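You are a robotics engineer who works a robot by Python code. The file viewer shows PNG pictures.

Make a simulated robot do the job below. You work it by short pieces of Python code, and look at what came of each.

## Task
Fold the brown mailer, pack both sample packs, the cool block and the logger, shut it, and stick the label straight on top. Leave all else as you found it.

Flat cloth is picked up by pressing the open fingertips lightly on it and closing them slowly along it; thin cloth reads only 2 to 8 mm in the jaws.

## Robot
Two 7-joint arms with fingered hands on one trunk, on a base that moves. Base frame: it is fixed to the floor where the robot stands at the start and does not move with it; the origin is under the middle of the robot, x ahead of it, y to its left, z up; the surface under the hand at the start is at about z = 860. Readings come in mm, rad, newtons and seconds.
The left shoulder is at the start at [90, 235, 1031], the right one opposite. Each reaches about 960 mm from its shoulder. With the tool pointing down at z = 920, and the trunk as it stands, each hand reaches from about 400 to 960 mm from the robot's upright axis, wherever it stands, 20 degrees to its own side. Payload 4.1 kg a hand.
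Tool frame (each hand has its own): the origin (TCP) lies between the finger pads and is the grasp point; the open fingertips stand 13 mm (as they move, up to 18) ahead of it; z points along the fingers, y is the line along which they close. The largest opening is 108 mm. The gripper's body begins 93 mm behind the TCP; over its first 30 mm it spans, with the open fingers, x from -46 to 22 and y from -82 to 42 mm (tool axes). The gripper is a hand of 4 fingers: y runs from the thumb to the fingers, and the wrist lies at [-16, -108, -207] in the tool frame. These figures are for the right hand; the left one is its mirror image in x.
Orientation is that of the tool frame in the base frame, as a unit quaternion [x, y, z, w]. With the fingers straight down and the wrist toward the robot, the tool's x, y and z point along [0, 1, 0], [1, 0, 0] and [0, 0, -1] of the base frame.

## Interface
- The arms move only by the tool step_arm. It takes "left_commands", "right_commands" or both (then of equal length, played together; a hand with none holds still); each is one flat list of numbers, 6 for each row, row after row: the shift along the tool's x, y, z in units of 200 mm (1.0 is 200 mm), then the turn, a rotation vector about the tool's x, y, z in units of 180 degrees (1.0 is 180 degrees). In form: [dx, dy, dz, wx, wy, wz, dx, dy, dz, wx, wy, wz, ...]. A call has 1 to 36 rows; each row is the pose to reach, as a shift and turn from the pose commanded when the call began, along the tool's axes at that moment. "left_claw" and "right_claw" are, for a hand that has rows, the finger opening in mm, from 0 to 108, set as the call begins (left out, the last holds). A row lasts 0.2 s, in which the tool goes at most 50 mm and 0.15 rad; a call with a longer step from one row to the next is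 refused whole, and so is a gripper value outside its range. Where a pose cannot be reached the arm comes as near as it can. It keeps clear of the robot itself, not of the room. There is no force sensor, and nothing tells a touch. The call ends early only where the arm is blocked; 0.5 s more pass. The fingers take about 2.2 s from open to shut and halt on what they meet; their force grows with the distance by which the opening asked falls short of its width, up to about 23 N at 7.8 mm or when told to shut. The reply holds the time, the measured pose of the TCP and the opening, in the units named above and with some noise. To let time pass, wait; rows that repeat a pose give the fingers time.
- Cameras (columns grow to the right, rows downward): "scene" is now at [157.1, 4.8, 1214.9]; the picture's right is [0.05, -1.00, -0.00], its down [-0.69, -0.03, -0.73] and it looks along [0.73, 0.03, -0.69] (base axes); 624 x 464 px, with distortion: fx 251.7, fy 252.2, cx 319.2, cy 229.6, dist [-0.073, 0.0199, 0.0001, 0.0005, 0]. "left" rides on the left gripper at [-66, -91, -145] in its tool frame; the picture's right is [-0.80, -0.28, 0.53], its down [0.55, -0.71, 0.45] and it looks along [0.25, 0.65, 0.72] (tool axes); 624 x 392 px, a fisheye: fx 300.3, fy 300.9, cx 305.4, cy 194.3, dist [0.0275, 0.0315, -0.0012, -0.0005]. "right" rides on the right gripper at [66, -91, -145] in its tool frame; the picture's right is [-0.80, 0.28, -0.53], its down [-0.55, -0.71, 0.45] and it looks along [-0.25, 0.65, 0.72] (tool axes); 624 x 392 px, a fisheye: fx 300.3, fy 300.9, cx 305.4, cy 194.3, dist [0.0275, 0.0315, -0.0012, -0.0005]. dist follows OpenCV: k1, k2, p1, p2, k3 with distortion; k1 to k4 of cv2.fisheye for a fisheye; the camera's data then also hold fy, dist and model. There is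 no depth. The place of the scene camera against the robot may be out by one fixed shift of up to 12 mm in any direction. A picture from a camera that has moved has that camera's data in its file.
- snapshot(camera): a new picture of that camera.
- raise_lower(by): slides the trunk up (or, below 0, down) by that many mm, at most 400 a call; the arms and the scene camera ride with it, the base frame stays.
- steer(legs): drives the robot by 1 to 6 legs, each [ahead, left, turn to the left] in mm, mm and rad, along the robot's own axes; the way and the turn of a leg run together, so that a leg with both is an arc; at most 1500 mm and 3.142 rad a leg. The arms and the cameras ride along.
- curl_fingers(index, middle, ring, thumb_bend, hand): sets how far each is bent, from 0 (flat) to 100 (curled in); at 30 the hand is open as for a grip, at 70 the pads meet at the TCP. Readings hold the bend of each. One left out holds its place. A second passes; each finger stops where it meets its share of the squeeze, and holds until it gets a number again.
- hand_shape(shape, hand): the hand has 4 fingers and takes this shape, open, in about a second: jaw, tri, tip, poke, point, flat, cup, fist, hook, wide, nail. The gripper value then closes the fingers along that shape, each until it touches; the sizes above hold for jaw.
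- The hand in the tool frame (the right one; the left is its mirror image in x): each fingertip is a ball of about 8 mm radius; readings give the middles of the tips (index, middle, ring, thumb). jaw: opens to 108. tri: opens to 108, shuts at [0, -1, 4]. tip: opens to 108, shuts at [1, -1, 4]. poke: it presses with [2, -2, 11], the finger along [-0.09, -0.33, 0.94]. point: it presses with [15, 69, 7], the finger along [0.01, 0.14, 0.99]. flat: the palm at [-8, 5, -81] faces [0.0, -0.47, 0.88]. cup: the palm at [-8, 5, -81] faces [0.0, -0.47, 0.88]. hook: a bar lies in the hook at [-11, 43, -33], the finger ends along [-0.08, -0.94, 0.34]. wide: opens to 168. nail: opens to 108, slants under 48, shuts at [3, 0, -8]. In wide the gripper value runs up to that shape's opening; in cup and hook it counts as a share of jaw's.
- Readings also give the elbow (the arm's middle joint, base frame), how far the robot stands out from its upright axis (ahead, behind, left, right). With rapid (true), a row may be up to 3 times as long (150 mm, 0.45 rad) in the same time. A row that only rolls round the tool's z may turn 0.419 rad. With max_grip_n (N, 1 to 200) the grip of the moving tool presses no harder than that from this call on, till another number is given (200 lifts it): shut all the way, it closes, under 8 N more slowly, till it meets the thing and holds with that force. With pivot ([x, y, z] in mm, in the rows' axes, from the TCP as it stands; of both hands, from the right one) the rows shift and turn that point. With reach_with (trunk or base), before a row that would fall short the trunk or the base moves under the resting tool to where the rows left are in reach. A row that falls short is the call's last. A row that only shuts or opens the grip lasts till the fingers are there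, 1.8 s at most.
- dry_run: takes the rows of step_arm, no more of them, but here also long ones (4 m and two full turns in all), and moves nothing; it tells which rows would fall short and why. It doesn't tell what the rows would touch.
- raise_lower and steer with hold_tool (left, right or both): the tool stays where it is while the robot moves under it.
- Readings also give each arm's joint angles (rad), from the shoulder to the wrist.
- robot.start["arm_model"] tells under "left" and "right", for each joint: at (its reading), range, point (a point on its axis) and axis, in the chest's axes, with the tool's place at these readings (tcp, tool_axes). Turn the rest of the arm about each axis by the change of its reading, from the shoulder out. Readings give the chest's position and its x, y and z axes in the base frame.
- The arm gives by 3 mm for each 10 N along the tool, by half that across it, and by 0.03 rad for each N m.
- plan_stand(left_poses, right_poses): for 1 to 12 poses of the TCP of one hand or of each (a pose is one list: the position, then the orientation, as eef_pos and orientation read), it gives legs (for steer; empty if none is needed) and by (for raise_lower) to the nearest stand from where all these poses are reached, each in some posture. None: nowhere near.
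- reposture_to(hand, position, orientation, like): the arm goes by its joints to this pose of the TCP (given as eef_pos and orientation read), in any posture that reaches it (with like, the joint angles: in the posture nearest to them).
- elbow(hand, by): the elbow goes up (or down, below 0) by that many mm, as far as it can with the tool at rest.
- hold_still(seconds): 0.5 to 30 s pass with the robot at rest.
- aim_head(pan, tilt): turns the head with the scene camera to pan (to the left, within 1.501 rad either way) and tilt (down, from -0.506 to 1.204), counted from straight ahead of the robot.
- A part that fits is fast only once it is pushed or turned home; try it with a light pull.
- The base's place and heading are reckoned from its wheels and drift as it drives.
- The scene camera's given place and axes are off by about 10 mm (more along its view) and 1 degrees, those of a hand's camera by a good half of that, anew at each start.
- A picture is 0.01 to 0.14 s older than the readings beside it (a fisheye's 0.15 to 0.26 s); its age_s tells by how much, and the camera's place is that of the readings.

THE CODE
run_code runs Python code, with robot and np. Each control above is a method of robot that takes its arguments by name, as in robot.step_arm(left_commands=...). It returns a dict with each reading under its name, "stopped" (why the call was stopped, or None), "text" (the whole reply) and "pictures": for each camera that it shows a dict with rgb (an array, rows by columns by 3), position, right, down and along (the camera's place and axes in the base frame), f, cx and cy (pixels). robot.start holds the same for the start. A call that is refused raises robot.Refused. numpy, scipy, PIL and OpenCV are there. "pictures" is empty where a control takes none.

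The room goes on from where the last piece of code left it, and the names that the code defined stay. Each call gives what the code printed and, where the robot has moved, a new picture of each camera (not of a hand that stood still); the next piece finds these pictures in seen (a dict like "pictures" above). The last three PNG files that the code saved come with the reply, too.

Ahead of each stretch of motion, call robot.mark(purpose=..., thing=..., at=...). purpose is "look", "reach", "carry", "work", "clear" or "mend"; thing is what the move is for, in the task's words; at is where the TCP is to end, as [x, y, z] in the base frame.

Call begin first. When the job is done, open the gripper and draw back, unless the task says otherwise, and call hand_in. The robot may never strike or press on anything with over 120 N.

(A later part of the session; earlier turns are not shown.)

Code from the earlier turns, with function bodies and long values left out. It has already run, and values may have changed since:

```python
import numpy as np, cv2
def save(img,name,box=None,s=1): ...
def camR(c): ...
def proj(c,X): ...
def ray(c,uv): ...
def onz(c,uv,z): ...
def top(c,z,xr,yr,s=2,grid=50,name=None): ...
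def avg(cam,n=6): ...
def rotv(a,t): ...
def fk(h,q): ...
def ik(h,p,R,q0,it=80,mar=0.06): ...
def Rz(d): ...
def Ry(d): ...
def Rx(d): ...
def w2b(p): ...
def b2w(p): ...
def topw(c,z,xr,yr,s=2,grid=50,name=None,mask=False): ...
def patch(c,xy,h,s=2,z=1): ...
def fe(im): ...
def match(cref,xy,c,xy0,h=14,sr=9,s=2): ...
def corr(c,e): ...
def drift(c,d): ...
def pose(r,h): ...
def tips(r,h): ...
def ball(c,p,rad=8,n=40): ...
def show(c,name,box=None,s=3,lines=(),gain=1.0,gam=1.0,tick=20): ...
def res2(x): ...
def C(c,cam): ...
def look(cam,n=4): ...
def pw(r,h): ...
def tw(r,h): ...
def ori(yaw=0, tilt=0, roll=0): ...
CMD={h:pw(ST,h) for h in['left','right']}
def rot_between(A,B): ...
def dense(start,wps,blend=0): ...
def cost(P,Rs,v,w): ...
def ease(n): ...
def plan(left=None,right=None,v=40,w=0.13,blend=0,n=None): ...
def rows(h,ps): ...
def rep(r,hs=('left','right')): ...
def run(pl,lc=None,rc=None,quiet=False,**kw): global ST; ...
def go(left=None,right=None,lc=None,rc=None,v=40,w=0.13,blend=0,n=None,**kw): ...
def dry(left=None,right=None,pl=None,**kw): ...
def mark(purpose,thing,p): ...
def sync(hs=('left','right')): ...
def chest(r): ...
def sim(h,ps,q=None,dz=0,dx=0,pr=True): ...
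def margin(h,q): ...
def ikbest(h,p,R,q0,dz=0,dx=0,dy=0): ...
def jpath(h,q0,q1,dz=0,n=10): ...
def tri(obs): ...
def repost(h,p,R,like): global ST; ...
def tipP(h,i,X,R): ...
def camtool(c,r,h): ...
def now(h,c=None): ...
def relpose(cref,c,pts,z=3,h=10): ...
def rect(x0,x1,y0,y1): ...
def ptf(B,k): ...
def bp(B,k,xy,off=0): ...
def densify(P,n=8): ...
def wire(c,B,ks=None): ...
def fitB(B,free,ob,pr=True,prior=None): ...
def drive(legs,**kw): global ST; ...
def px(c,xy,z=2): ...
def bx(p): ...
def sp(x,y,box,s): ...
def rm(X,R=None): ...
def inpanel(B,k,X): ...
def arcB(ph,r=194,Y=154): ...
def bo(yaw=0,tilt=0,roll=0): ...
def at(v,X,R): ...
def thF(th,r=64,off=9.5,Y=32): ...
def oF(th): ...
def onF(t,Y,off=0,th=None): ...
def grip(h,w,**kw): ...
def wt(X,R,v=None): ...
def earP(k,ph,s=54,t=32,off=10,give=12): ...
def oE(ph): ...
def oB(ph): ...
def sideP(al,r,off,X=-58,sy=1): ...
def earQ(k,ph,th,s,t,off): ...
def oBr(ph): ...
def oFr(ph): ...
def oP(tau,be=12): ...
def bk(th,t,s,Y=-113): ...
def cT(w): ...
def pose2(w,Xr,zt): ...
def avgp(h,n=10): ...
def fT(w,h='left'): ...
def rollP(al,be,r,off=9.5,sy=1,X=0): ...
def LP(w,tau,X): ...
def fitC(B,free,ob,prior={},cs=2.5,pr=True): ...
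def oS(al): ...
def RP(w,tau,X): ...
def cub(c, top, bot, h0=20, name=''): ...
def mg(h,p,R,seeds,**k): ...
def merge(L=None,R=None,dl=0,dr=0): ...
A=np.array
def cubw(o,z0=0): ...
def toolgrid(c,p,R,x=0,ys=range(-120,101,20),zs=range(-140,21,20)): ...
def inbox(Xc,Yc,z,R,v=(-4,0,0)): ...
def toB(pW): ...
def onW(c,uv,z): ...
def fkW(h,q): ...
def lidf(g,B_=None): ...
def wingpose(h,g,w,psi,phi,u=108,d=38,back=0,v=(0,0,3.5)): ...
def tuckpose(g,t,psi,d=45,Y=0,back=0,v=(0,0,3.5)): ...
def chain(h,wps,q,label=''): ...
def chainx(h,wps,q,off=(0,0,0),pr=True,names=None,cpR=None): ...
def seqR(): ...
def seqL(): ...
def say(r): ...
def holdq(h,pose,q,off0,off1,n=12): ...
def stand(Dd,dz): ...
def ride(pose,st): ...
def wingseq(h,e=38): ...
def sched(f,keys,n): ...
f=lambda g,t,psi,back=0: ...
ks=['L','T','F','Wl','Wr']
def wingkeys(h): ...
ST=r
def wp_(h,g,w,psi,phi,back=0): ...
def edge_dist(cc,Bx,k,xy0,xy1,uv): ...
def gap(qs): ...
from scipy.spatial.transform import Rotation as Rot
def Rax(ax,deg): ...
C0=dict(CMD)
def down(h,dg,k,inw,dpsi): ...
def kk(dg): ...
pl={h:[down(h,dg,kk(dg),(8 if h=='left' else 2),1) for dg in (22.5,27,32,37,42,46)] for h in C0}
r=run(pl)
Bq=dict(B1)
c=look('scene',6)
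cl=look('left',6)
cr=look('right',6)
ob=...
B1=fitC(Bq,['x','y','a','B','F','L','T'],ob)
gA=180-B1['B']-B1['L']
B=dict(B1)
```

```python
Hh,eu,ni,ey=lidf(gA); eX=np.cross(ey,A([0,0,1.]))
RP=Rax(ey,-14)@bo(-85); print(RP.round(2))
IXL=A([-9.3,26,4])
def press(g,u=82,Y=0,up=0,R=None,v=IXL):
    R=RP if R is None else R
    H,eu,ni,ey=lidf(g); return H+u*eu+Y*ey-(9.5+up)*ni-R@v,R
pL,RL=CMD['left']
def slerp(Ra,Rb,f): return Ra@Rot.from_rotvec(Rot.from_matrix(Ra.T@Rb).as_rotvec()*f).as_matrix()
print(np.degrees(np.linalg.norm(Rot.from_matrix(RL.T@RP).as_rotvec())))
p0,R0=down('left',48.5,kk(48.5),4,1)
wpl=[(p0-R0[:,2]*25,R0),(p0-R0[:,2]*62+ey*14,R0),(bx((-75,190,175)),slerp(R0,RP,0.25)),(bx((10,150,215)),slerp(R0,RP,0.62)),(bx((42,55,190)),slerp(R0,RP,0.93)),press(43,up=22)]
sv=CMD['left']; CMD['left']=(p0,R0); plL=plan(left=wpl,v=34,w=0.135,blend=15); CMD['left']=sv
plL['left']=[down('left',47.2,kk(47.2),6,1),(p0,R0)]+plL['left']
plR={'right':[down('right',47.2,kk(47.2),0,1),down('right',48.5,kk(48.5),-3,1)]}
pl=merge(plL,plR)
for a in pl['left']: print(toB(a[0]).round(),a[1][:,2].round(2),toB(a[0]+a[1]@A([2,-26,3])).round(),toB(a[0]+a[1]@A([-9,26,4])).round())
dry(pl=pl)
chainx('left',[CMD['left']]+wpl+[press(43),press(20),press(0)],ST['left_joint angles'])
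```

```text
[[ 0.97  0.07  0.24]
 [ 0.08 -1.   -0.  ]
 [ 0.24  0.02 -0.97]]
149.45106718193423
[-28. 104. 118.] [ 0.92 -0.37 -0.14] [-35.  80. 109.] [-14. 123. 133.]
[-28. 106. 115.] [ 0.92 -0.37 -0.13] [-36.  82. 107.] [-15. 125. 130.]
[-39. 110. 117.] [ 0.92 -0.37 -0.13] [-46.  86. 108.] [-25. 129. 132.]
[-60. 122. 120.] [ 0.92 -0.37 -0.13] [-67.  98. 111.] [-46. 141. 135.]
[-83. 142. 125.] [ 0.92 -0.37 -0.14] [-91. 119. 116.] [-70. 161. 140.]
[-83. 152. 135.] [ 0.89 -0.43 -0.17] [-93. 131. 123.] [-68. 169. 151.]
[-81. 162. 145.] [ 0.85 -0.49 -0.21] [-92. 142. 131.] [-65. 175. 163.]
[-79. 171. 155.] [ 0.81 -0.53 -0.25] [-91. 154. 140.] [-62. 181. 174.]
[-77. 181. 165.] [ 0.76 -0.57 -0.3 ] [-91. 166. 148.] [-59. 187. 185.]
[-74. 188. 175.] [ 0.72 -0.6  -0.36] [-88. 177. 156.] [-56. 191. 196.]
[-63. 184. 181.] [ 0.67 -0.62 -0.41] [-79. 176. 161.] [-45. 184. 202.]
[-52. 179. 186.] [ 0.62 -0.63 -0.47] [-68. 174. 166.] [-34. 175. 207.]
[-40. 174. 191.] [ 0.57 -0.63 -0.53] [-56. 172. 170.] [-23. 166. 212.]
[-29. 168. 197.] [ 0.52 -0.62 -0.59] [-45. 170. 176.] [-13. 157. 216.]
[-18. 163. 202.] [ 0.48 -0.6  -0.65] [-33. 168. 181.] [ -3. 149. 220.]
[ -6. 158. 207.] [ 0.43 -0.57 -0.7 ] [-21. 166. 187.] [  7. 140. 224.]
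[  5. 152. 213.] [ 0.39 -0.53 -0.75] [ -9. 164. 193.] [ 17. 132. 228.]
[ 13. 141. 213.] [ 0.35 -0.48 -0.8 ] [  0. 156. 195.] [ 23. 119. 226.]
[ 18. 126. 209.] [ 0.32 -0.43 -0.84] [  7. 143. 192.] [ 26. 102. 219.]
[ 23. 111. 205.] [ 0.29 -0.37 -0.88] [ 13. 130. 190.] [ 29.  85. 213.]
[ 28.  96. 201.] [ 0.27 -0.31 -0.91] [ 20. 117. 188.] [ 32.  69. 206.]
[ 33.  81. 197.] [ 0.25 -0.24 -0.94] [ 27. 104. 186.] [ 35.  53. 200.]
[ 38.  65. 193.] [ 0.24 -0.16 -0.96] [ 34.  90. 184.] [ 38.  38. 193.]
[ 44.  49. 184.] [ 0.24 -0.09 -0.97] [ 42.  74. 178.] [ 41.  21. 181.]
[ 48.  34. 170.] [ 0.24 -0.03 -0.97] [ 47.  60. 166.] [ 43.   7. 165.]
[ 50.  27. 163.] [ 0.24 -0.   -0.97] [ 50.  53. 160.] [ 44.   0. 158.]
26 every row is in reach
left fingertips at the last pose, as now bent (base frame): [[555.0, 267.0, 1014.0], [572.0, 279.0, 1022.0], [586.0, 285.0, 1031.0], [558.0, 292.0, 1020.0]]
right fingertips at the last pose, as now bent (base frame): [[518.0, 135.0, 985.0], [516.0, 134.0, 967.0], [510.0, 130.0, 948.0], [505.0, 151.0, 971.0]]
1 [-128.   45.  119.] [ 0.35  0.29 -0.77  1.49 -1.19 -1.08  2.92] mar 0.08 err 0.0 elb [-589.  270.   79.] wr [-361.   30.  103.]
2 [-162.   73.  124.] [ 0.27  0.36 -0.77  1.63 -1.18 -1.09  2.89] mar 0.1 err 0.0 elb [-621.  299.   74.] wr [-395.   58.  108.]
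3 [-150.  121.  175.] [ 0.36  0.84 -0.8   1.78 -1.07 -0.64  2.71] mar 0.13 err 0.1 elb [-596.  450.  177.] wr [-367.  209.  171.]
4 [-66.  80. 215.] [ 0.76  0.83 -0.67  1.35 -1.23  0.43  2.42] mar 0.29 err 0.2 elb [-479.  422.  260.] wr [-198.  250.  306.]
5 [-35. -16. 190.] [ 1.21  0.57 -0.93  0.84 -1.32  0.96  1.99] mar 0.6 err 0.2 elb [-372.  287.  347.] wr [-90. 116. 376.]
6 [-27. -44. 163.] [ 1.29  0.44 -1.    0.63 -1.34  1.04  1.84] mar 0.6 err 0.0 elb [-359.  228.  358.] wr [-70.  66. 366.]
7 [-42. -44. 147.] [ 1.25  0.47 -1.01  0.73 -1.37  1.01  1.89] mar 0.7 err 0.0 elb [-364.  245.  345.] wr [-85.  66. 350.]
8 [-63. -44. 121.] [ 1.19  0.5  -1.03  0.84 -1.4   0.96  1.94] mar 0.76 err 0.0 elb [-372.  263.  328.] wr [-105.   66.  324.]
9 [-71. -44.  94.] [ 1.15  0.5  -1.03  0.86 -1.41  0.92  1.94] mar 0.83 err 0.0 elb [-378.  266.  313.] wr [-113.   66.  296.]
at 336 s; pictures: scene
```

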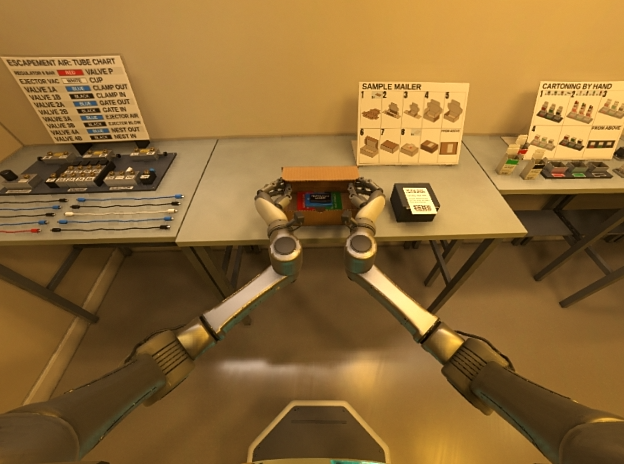

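```python
k0=kk(46)*46
p0,R0=down('left',48.5,k0/48.5,4,1)
wpl=[(p0-R0[:,2]*25,R0),(p0-R0[:,2]*62+ey*12,R0),(bx((-75,185,175)),slerp(R0,RP,0.27)),(bx((10,150,215)),slerp(R0,RP,0.62)),(bx((42,55,190)),slerp(R0,RP,0.93)),press(43,up=20)]
sv=CMD['left']; CMD['left']=(p0,R0); plL=plan(left=wpl,v=36,w=0.14,blend=15); CMD['left']=sv
plL['left']=[down('left',47.2,k0/47.2,6,1),(p0,R0)]+plL['left']
plR={'right':[down('right',47.2,k0/47.2,0,1),down('right',48.5,k0/48.5,-3,1)]}
pl=merge(plL,plR)
dry(pl=pl)
mark('reach','mailer lid',pl['left'][-1][0])
r=run(pl,lc=36); say(r)
c=look('scene',6); cl=look('left',6); cr=look('right',6)
show(c,'s.png',(230,130,400,265),6,gam=0.7,tick=10,lines=wire(c,B,ks)); show(cl,'l.png',None,2,gam=0.6); show(cr,'r.png',None,2,gam=0.5)
```

```text
25 every row is in reach
left fingertips at the last pose, as now bent (base frame): [[553.0, 267.0, 1012.0], [570.0, 279.0, 1020.0], [585.0, 285.0, 1029.0], [557.0, 292.0, 1019.0]]
right fingertips at the last pose, as now bent (base frame): [[519.0, 136.0, 985.0], [516.0, 134.0, 967.0], [510.0, 129.0, 948.0], [505.0, 151.0, 971.0]]
t 342.7 rows 25
left tcp [-28.6 -43.9 161.2] err [ 0.1  0.2 -0.5] [ 0.1 -0.1 -0. ] w 35.7 q [ 1.33  0.5  -1.19  0.71 -1.17  0.96  1.85] elb [-355.  244.  374.]
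   tips [[-33.6, -69.1, 154.6], [-15.4, -69.2, 160.2], [-0.2, -68.1, 168.5], [-27.3, -16.5, 159.0]]
right tcp [-103.6 -172.   115.6] err [ 1.4 -0.9  2.6] [ 0.6  0.  -0.1] w 0.1 q [ 0.37  0.25 -0.68  1.43 -1.2  -0.92  2.9 ] elb [-609. -354.   76.]
   tips [[-96.7, -173.0, 123.9], [-99.8, -175.1, 105.4], [-105.2, -179.5, 87.9], [-105.6, -161.4, 114.1]]
at 343 s; pictures: scene, right, left, s.png, l.png, r.png
```

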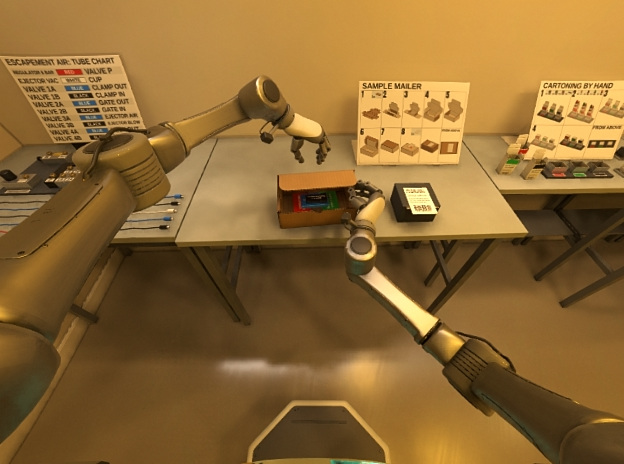

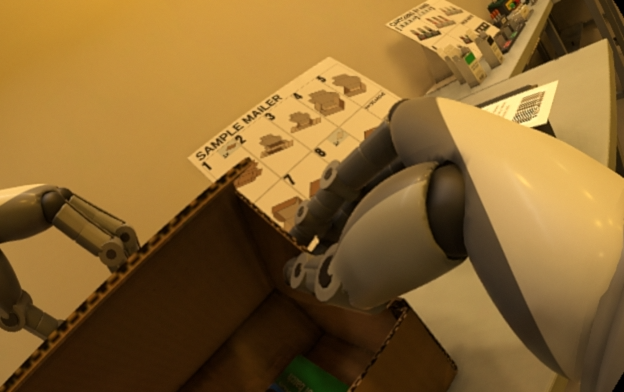

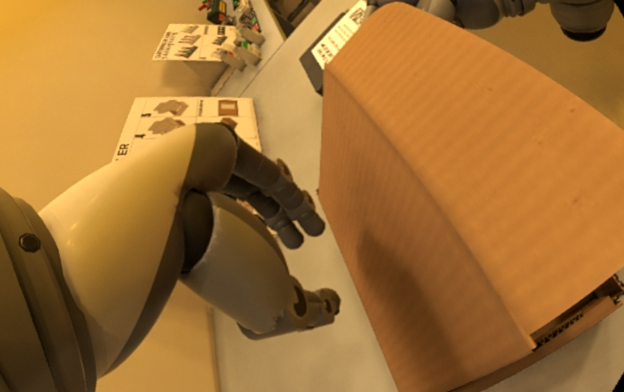

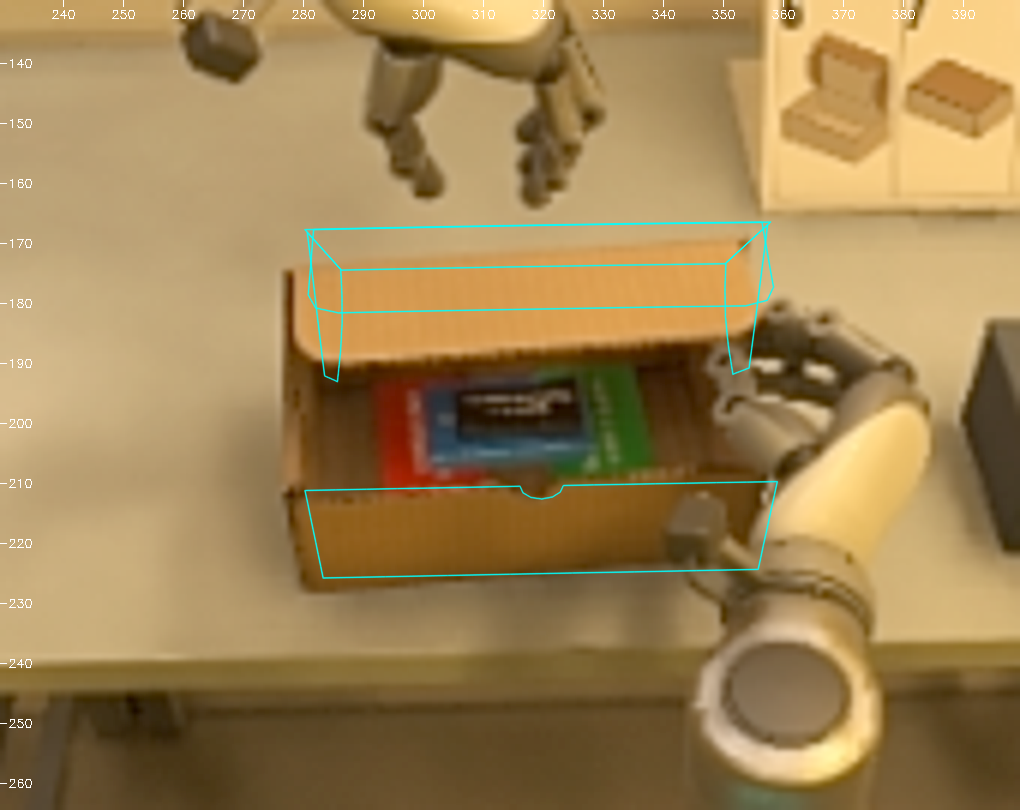

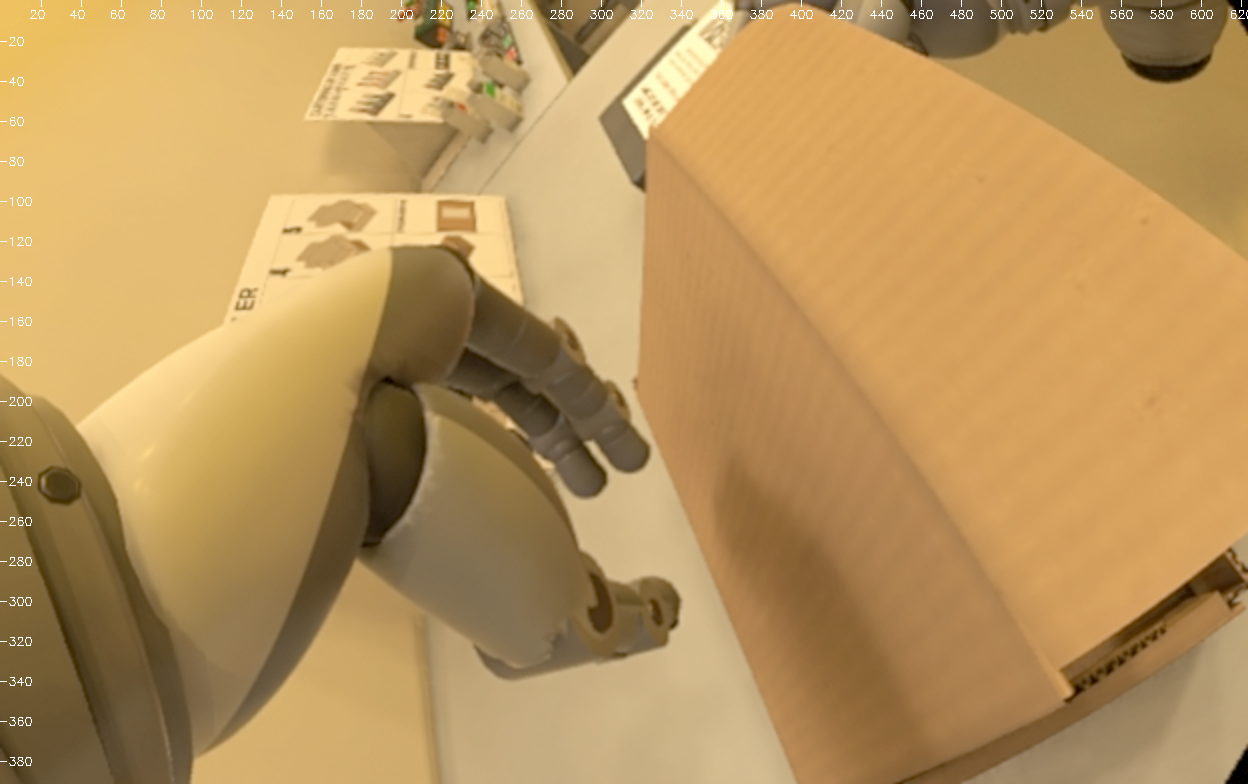

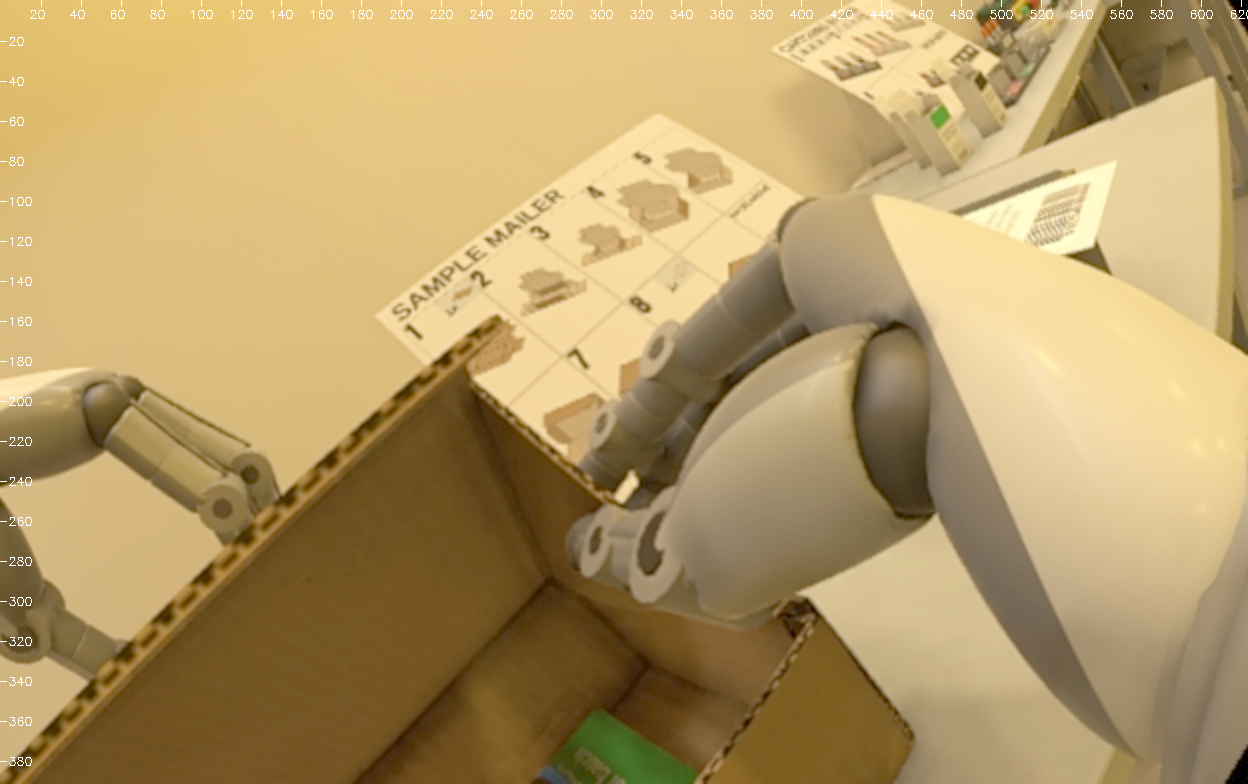

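```python
show(c,'s.png',(265,155,375,235),10,gam=0.7,tick=5); show(cl,'l.png',(430,240,624,392),6,gam=0.6,tick=10); show(cr,'r.png',(200,140,480,392),4,gam=0.45,tick=10)
```

```text
at 343 s; pictures: s.png, l.png, r.png
```

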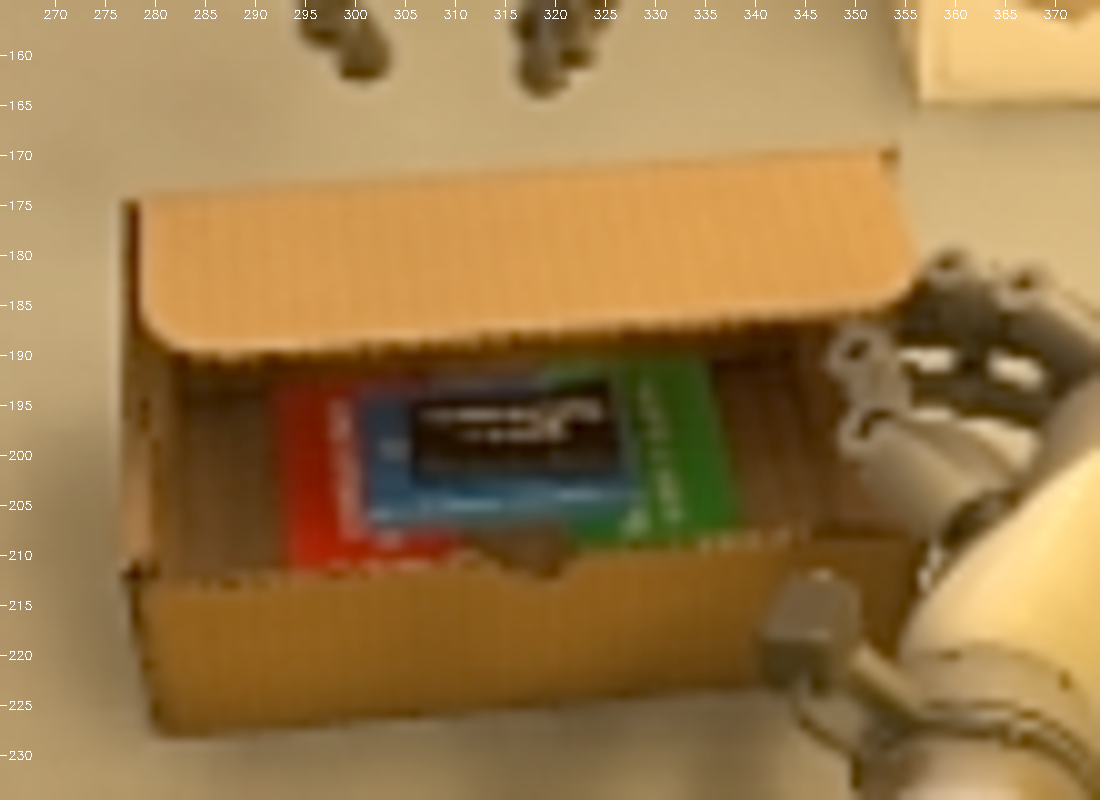

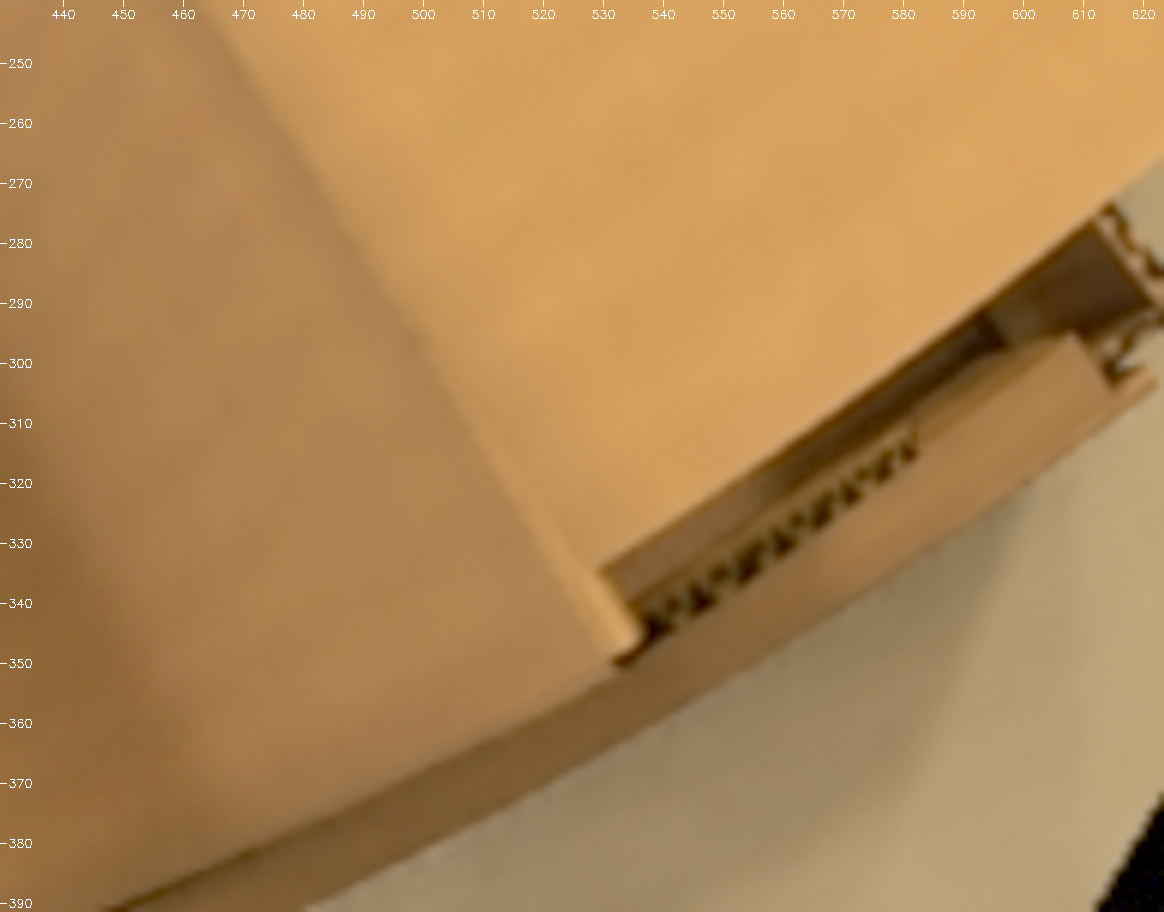

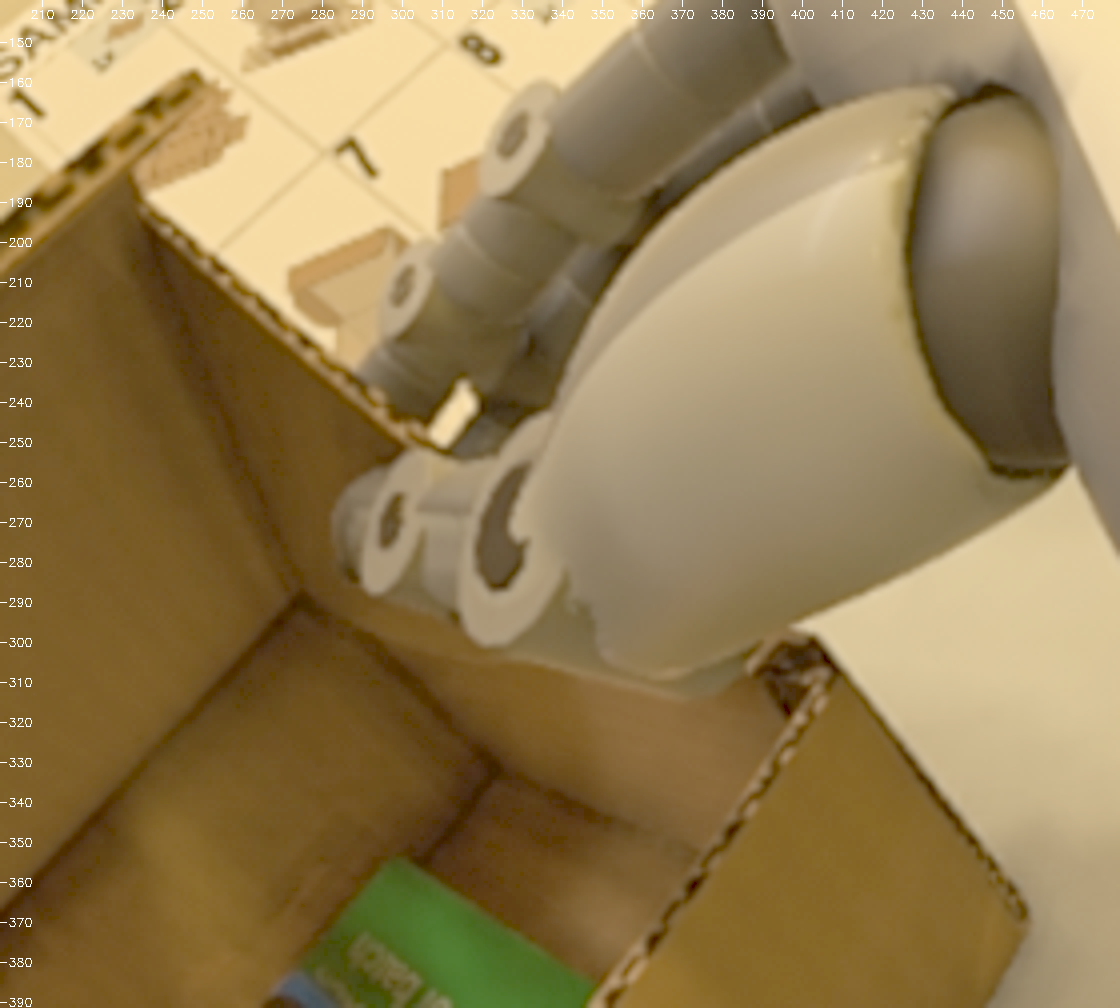

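```python
ob=[(c,'base',(-79,119),(280,228)),(c,'F',(-142,0),(317.5,212)),(c,'T',(370,0),(318,187.6)),(c,'L',(303,107),(277,174.5)),(c,'L',(303,-107),(354.2,169.5)),(c,'T',(356,-101),(356.5,182)),(c,'F',(-152.5,114.7),(277.5,213.5)),
(cl,'L',(303,107),(534,347.5)),(cl,'L',(303,-107),(324,64.5)),(cl,'L',(154,-107),(318.5,191)),(cl,'Pl',(-75.5,196.6),(611,299.5)),(cl,'T',(356,-101),(376,11)),
(cr,'L',(155,-105.5),(274.5,289)),(cr,'base',(76,-110.7),(323.5,332)),(cr,'Wr',(295,-107),(234.5,191)),(cr,'F',(-152.5,-114.7),(407,306)),(cr,'base',(-79,-119),(456.5,369)),(cr,'T',(366,-97),(247,160))]
Bq=dict(B); Bq.update(a=4,y=-60,L=54,Wl=88,Wr=88)
B1=fitC(Bq,['x','y','a','B','F','L','T'],ob); gA=180-B1['B']-B1['L']; print(gA)
B=dict(B1)
print([np.round(inpanel(B,'Wr',t),1).tolist() for t in tw(ST,'right')],[np.round(inpanel(B,'L',t),1).tolist() for t in tw(ST,'left')])
print([toB(t).round().tolist() for t in tw(ST,'right')])
print(toB(bp(B,'T',(303,0))),toB(bp(B,'T',(370,0))),toB(bp(B,'F',(-152.5,50))),toB(lidf(gA)[0]))
```

```text
{'x': -77.7, 'y': -57.1, 'a': 4.3, 'B': 90.9, 'F': 83.5, 'L': 47.5, 'T': 40.3} z 1.8 cam [('scene', array([-0.5,  0.1,  0.3])), ('left', array([ 0.2, -0.1,  1. ])), ('right', array([0.3, 0. , 2.4]))] res [-0.1  0.9  0.3  0.7  0.3 -0.3 -0.5  0.  -0.1 -0.4 -0.5 -0.9  0.8  0.3 -0.2 -0.4  0.9 -2.6  0.3  5.6  0.3  0.9 -1.4  0.2 -1.5 -2.9  2.2 -0.6 -0.8  0.1 -0.4  3.1 -0.1
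  0.   0.9 -0.2]
41.627611216571374
[[261.3, -142.2, -5.9], [251.4, -158.3, -7.2], [244.1, -175.3, -10.6], [260.8, -154.4, 6.8]] [[228.8, -15.3, -34.9], [219.0, -16.7, -51.2], [213.1, -16.7, -67.5], [224.1, 36.7, -45.0]]
[[-28.0, -114.0, 124.0], [-31.0, -116.0, 105.0], [-37.0, -120.0, 88.0], [-36.0, -102.0, 114.0]]
[-35.56   0.   177.77] [-102.54   -0.    179.32] [-85.54  50.    76.82] [75.82  0.   78.79]
at 343 s; pictures: none, as the robot has not moved
```

```python
Hh,eu,ni,ey=lidf(gA)
RP=CMD['left'][1]
IXL=A(ST['left_fingertips'][0]); print(IXL)
tgt=press(gA,u=82,Y=-5,up=0.5,R=RP,v=IXL)
mark('work','mailer lid',tgt[0])
r=go(left=[tgt],n=3); say(r)
print([np.round(inpanel(B,'L',t),1).tolist() for t in tw(ST,'left')])
c=look('scene',6); cl=look('left',4)
show(c,'s.png',(265,135,385,240),9,gam=0.7,tick=5,lines=wire(c,B,['T','F'])); show(cl,'l.png',(250,150,500,392),4,gam=0.7)
```

```text
[-8.4 24.7  5.2]
t 344.0 rows 3
left tcp [-49.7 -35.3 145.8] err [ 1.5 -0.  -1.5] [ 0.1 -0.1 -0. ] w 35.7 q [ 1.29  0.56 -1.2   0.85 -1.21  0.91  1.92] elb [-365.  271.  367.]
   tips [[-54.7, -60.6, 139.2], [-36.5, -60.6, 144.8], [-21.3, -59.5, 153.1], [-48.4, -8.0, 143.6]]
[[233.8, -5.1, -9.9], [224.0, -6.6, -26.2], [218.1, -6.6, -42.5], [229.1, 46.8, -20.0]]
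at 344 s; pictures: scene, left, s.png, l.png
```

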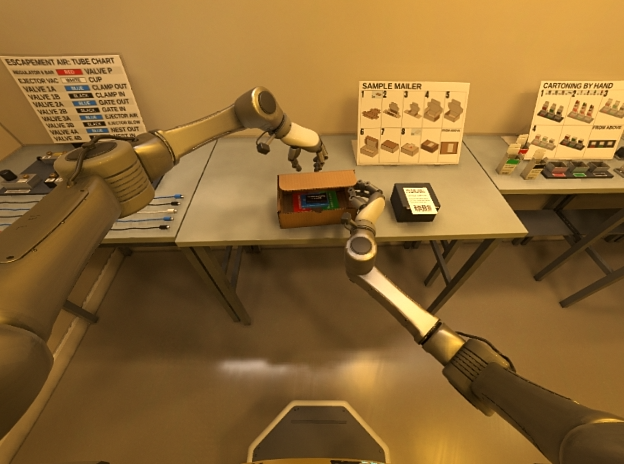

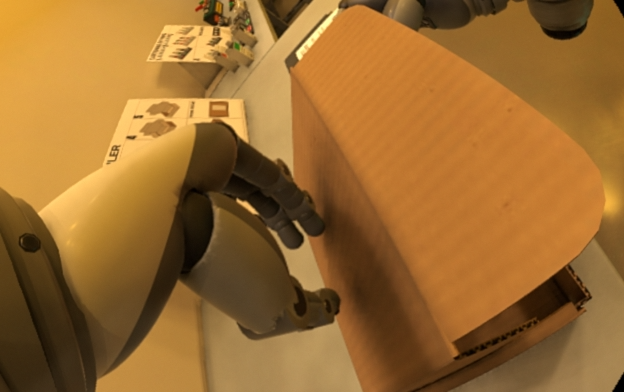

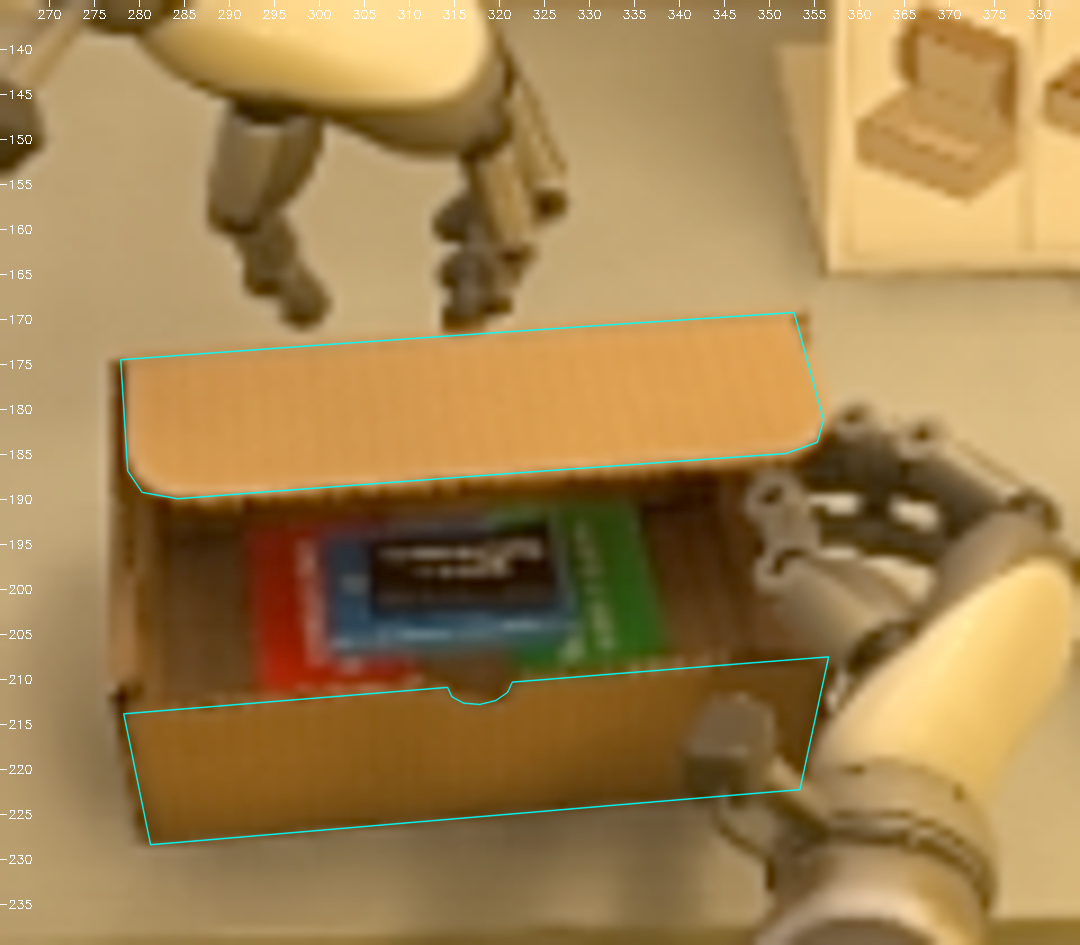

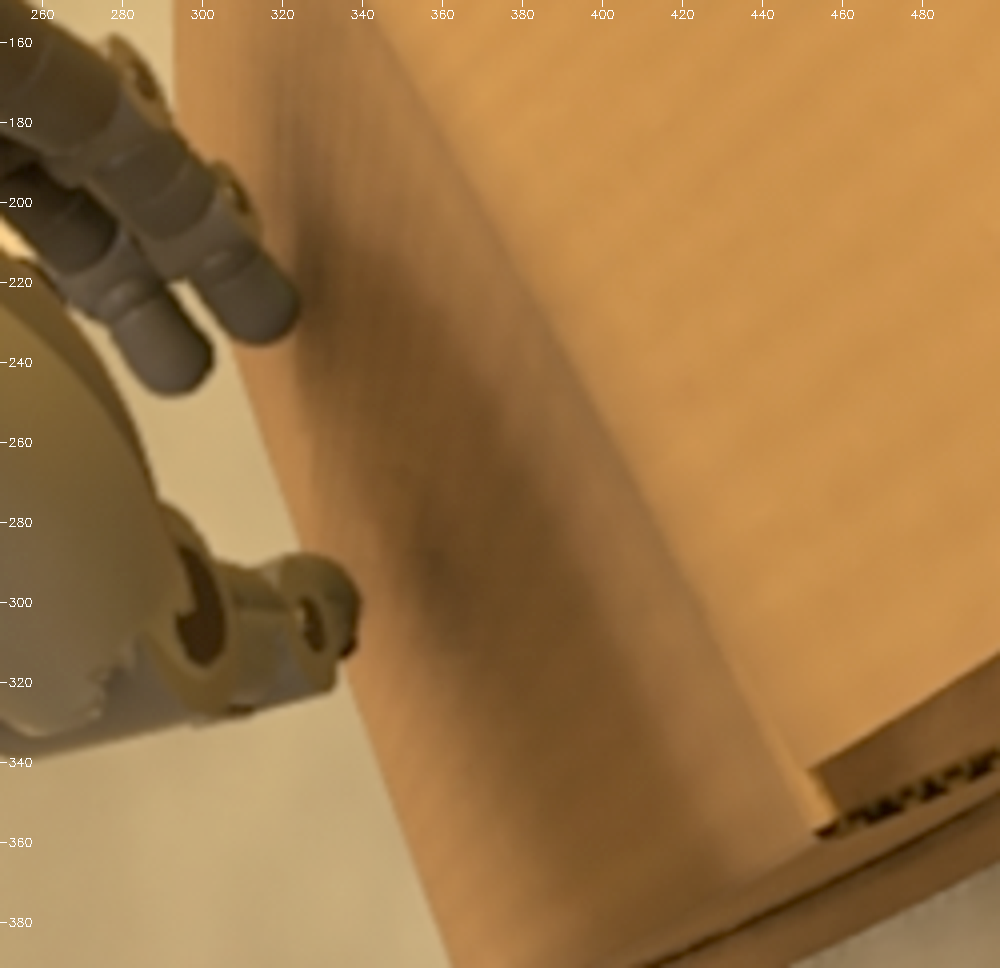

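```python
RT=bo(0,35); MIDR=A([-10,23,4.])
def tpush(g,t,d,Y=-14,up=0,R=None):
    R=RT if R is None else R
    H,eu,ni,ey=lidf(g); tr=np.radians(t)
    ed=np.cos(tr)*eu+np.sin(tr)*ni; no=np.sin(tr)*eu-np.cos(tr)*ni
    return H+149*eu+Y*ey+d*ed+(9.5+up)*no-R@MIDR,R
pR,RR=CMD['right']; up3=A([0,0,3.])
wpr=[(pR+up3-RR[:,2]*25,RR),(pR+up3-RR[:,2]*58,RR),(bx((-132,-135,175)),slerp(RR,RT,0.35)),(bx((-128,-75,222)),slerp(RR,RT,0.75)),tpush(gA,41,55,up=14)]
sv=CMD['right']; CMD['right']=(pR+up3,RR); plR=plan(right=wpr,v=34,w=0.14,blend=15); CMD['right']=sv
plR['right']=[(pR+up3/2,RR),(pR+up3,RR)]+plR['right']
plL={'left':[press(gA,u=82,Y=-5,up=-1.5,R=RP,v=IXL)]}
pl=merge(plL,plR)
for a in pl['right']: print(toB(a[0]).round(),a[1][:,2].round(2),toB(a[0]+a[1]@A([-2,-23,3])).round(),toB(a[0]+a[1]@A([9,23,4])).round(),toB(a[0]+a[1]@A([-28,23,0])).round())
dry(pl=pl)
chainx('right',[CMD['right']]+wpr+[tpush(38,103,44),tpush(21,103,44)],ST['right_joint angles'])
```

```text
[ -36. -112.  114.] [ 0.92  0.36 -0.15] [-41. -90. 106.] [ -24. -129.  128.] [ -30. -141.   94.]
[ -36. -112.  116.] [ 0.92  0.36 -0.15] [-41. -90. 108.] [ -24. -129.  130.] [ -30. -141.   95.]
[ -46. -115.  118.] [ 0.92  0.36 -0.15] [-51. -94. 110.] [ -35. -132.  132.] [ -41. -144.   97.]
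[ -69. -122.  121.] [ 0.92  0.36 -0.15] [ -74. -101.  113.] [ -57. -139.  135.] [ -64. -151.  101.]
[ -94. -129.  130.] [ 0.91  0.37 -0.18] [-100. -108.  121.] [ -82. -146.  144.] [ -89. -159.  110.]
[-106. -131.  144.] [ 0.89  0.38 -0.26] [-113. -112.  133.] [ -92. -145.  159.] [-100. -163.  127.]
[-117. -133.  157.] [ 0.86  0.39 -0.34] [-125. -115.  144.] [-102. -144.  173.] [-110. -166.  144.]
[-128. -134.  171.] [ 0.83  0.38 -0.42] [-138. -119.  157.] [-112. -143.  188.] [-121. -168.  161.]
[-131. -125.  183.] [ 0.79  0.36 -0.5 ] [-142. -111.  167.] [-114. -131.  200.] [-122. -160.  177.]
[-130. -111.  194.] [ 0.76  0.33 -0.57] [-142.  -99.  178.] [-112. -114.  211.] [-120. -145.  192.]
[-129.  -96.  205.] [ 0.72  0.29 -0.63] [-143.  -88.  188.] [-110.  -97.  221.] [-118. -131.  206.]
[-128.  -82.  217.] [ 0.68  0.24 -0.69] [-143.  -76.  199.] [-108.  -80.  231.] [-115. -115.  221.]
[-125.  -61.  216.] [ 0.65  0.18 -0.74] [-140.  -58.  199.] [-104.  -57.  230.] [-110.  -93.  224.]
[-118.  -34.  205.] [ 0.61  0.12 -0.78] [-135.  -33.  188.] [-97. -27. 217.] [-102.  -64.  215.]
[-114.  -14.  196.] [ 0.58  0.07 -0.81] [-131.  -15.  180.] [-93.  -5. 207.] [-95. -42. 208.]
[-111.   -4.  192.] [ 0.57  0.04 -0.82] [-129.   -6.  176.] [-90.   5. 202.] [-93. -32. 205.]
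16 every row is in reach
left fingertips at the last pose, as now bent (base frame): [[534.0, 257.0, 1000.0], [551.0, 261.0, 1005.0], [566.0, 265.0, 1013.0], [530.0, 310.0, 1003.0]]
right fingertips at the last pose, as now bent (base frame): [[413.0, 233.0, 1055.0], [415.0, 215.0, 1052.0], [414.0, 196.0, 1053.0], [401.0, 223.0, 1046.0]]
1 [-128. -180.  120.] [ 0.32  0.27 -0.68  1.5  -1.2  -0.92  2.87] mar 0.14 err 0.0 elb [-624. -364.   73.] wr [-361. -164.  109.]
2 [-158. -192.  125.] [ 0.25  0.31 -0.68  1.61 -1.19 -0.94  2.82] mar 0.16 err 0.2 elb [-651. -378.   67.] wr [-392. -176.  114.]
3 [-199. -202.  175.] [ 0.28  0.52 -0.76  1.98 -0.82 -1.02  2.14] mar 0.26 err 0.0 elb [-648. -454.   98.] wr [-431. -221.  199.]
4 [-200. -142.  222.] [ 0.6   0.59 -0.94  2.15 -0.42 -1.33  1.53] mar 0.37 err 0.0 elb [-541. -459.  162.] wr [-418. -178.  297.]
5 [-189.  -70.  192.] [ 0.78  0.47 -1.1   2.02 -0.29 -1.45  1.3 ] mar 0.38 err 0.2 elb [-482. -406.  188.] wr [-394. -101.  299.]
6 [-167.  -68.  125.] [ 0.72  0.46 -1.15  1.84 -0.38 -1.28  1.4 ] mar 0.55 err 0.0 elb [-499. -404.  169.] wr [-373. -100.  232.]
7 [-177.  -69.   80.] [ 0.66  0.45 -1.19  1.78 -0.47 -1.22  1.46] mar 0.7 err 0.0 elb [-518. -405.  151.] wr [-383. -100.  187.]
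at 344 s; pictures: scene
```

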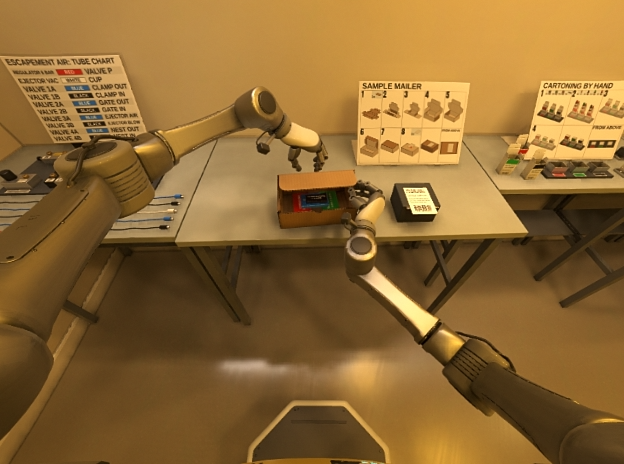

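```python
mark('reach','mailer tuck flap',pl['right'][-1][0])
r=run(pl,rc=30); say(r)
c=look('scene',6); cl=look('left',6); cr=look('right',6)
show(c,'s.png',(245,125,405,245),7,gam=0.7,tick=10,lines=wire(c,B,['T','F'])); show(cl,'l.png',None,2,gam=0.7,lines=wire(cl,B,['T','L','F'])); show(cr,'r.png',None,2,gam=0.6,lines=wire(cr,B,['T','L','F','Wl']))
```

```text
t 347.7 rows 16
left tcp [-52.9 -35.4 144.2] err [-0.3 -0.1 -1.6] [ 0.1 -0.1 -0. ] w 36.9 q [ 1.28  0.57 -1.21  0.87 -1.21  0.9   1.93] elb [-366.  275.  364.]
   tips [[-58.7, -62.4, 139.0], [-39.6, -60.7, 143.2], [-24.4, -59.6, 151.5], [-52.4, -9.1, 140.7]]
right tcp [-186.5  -71.   193.7] err [ 2.  -1.5  1.7] [ 0.4  0.1 -0.3] w 31.9 q [ 0.78  0.48 -1.1   2.04 -0.28 -1.46  1.3 ] elb [-479. -406.  188.]
   tips [[-167.7, -61.7, 203.5], [-164.8, -79.4, 202.7], [-166.5, -97.7, 207.7], [-204.3, -72.9, 177.8]]
at 348 s; pictures: scene, right, s.png, l.png, r.png
```

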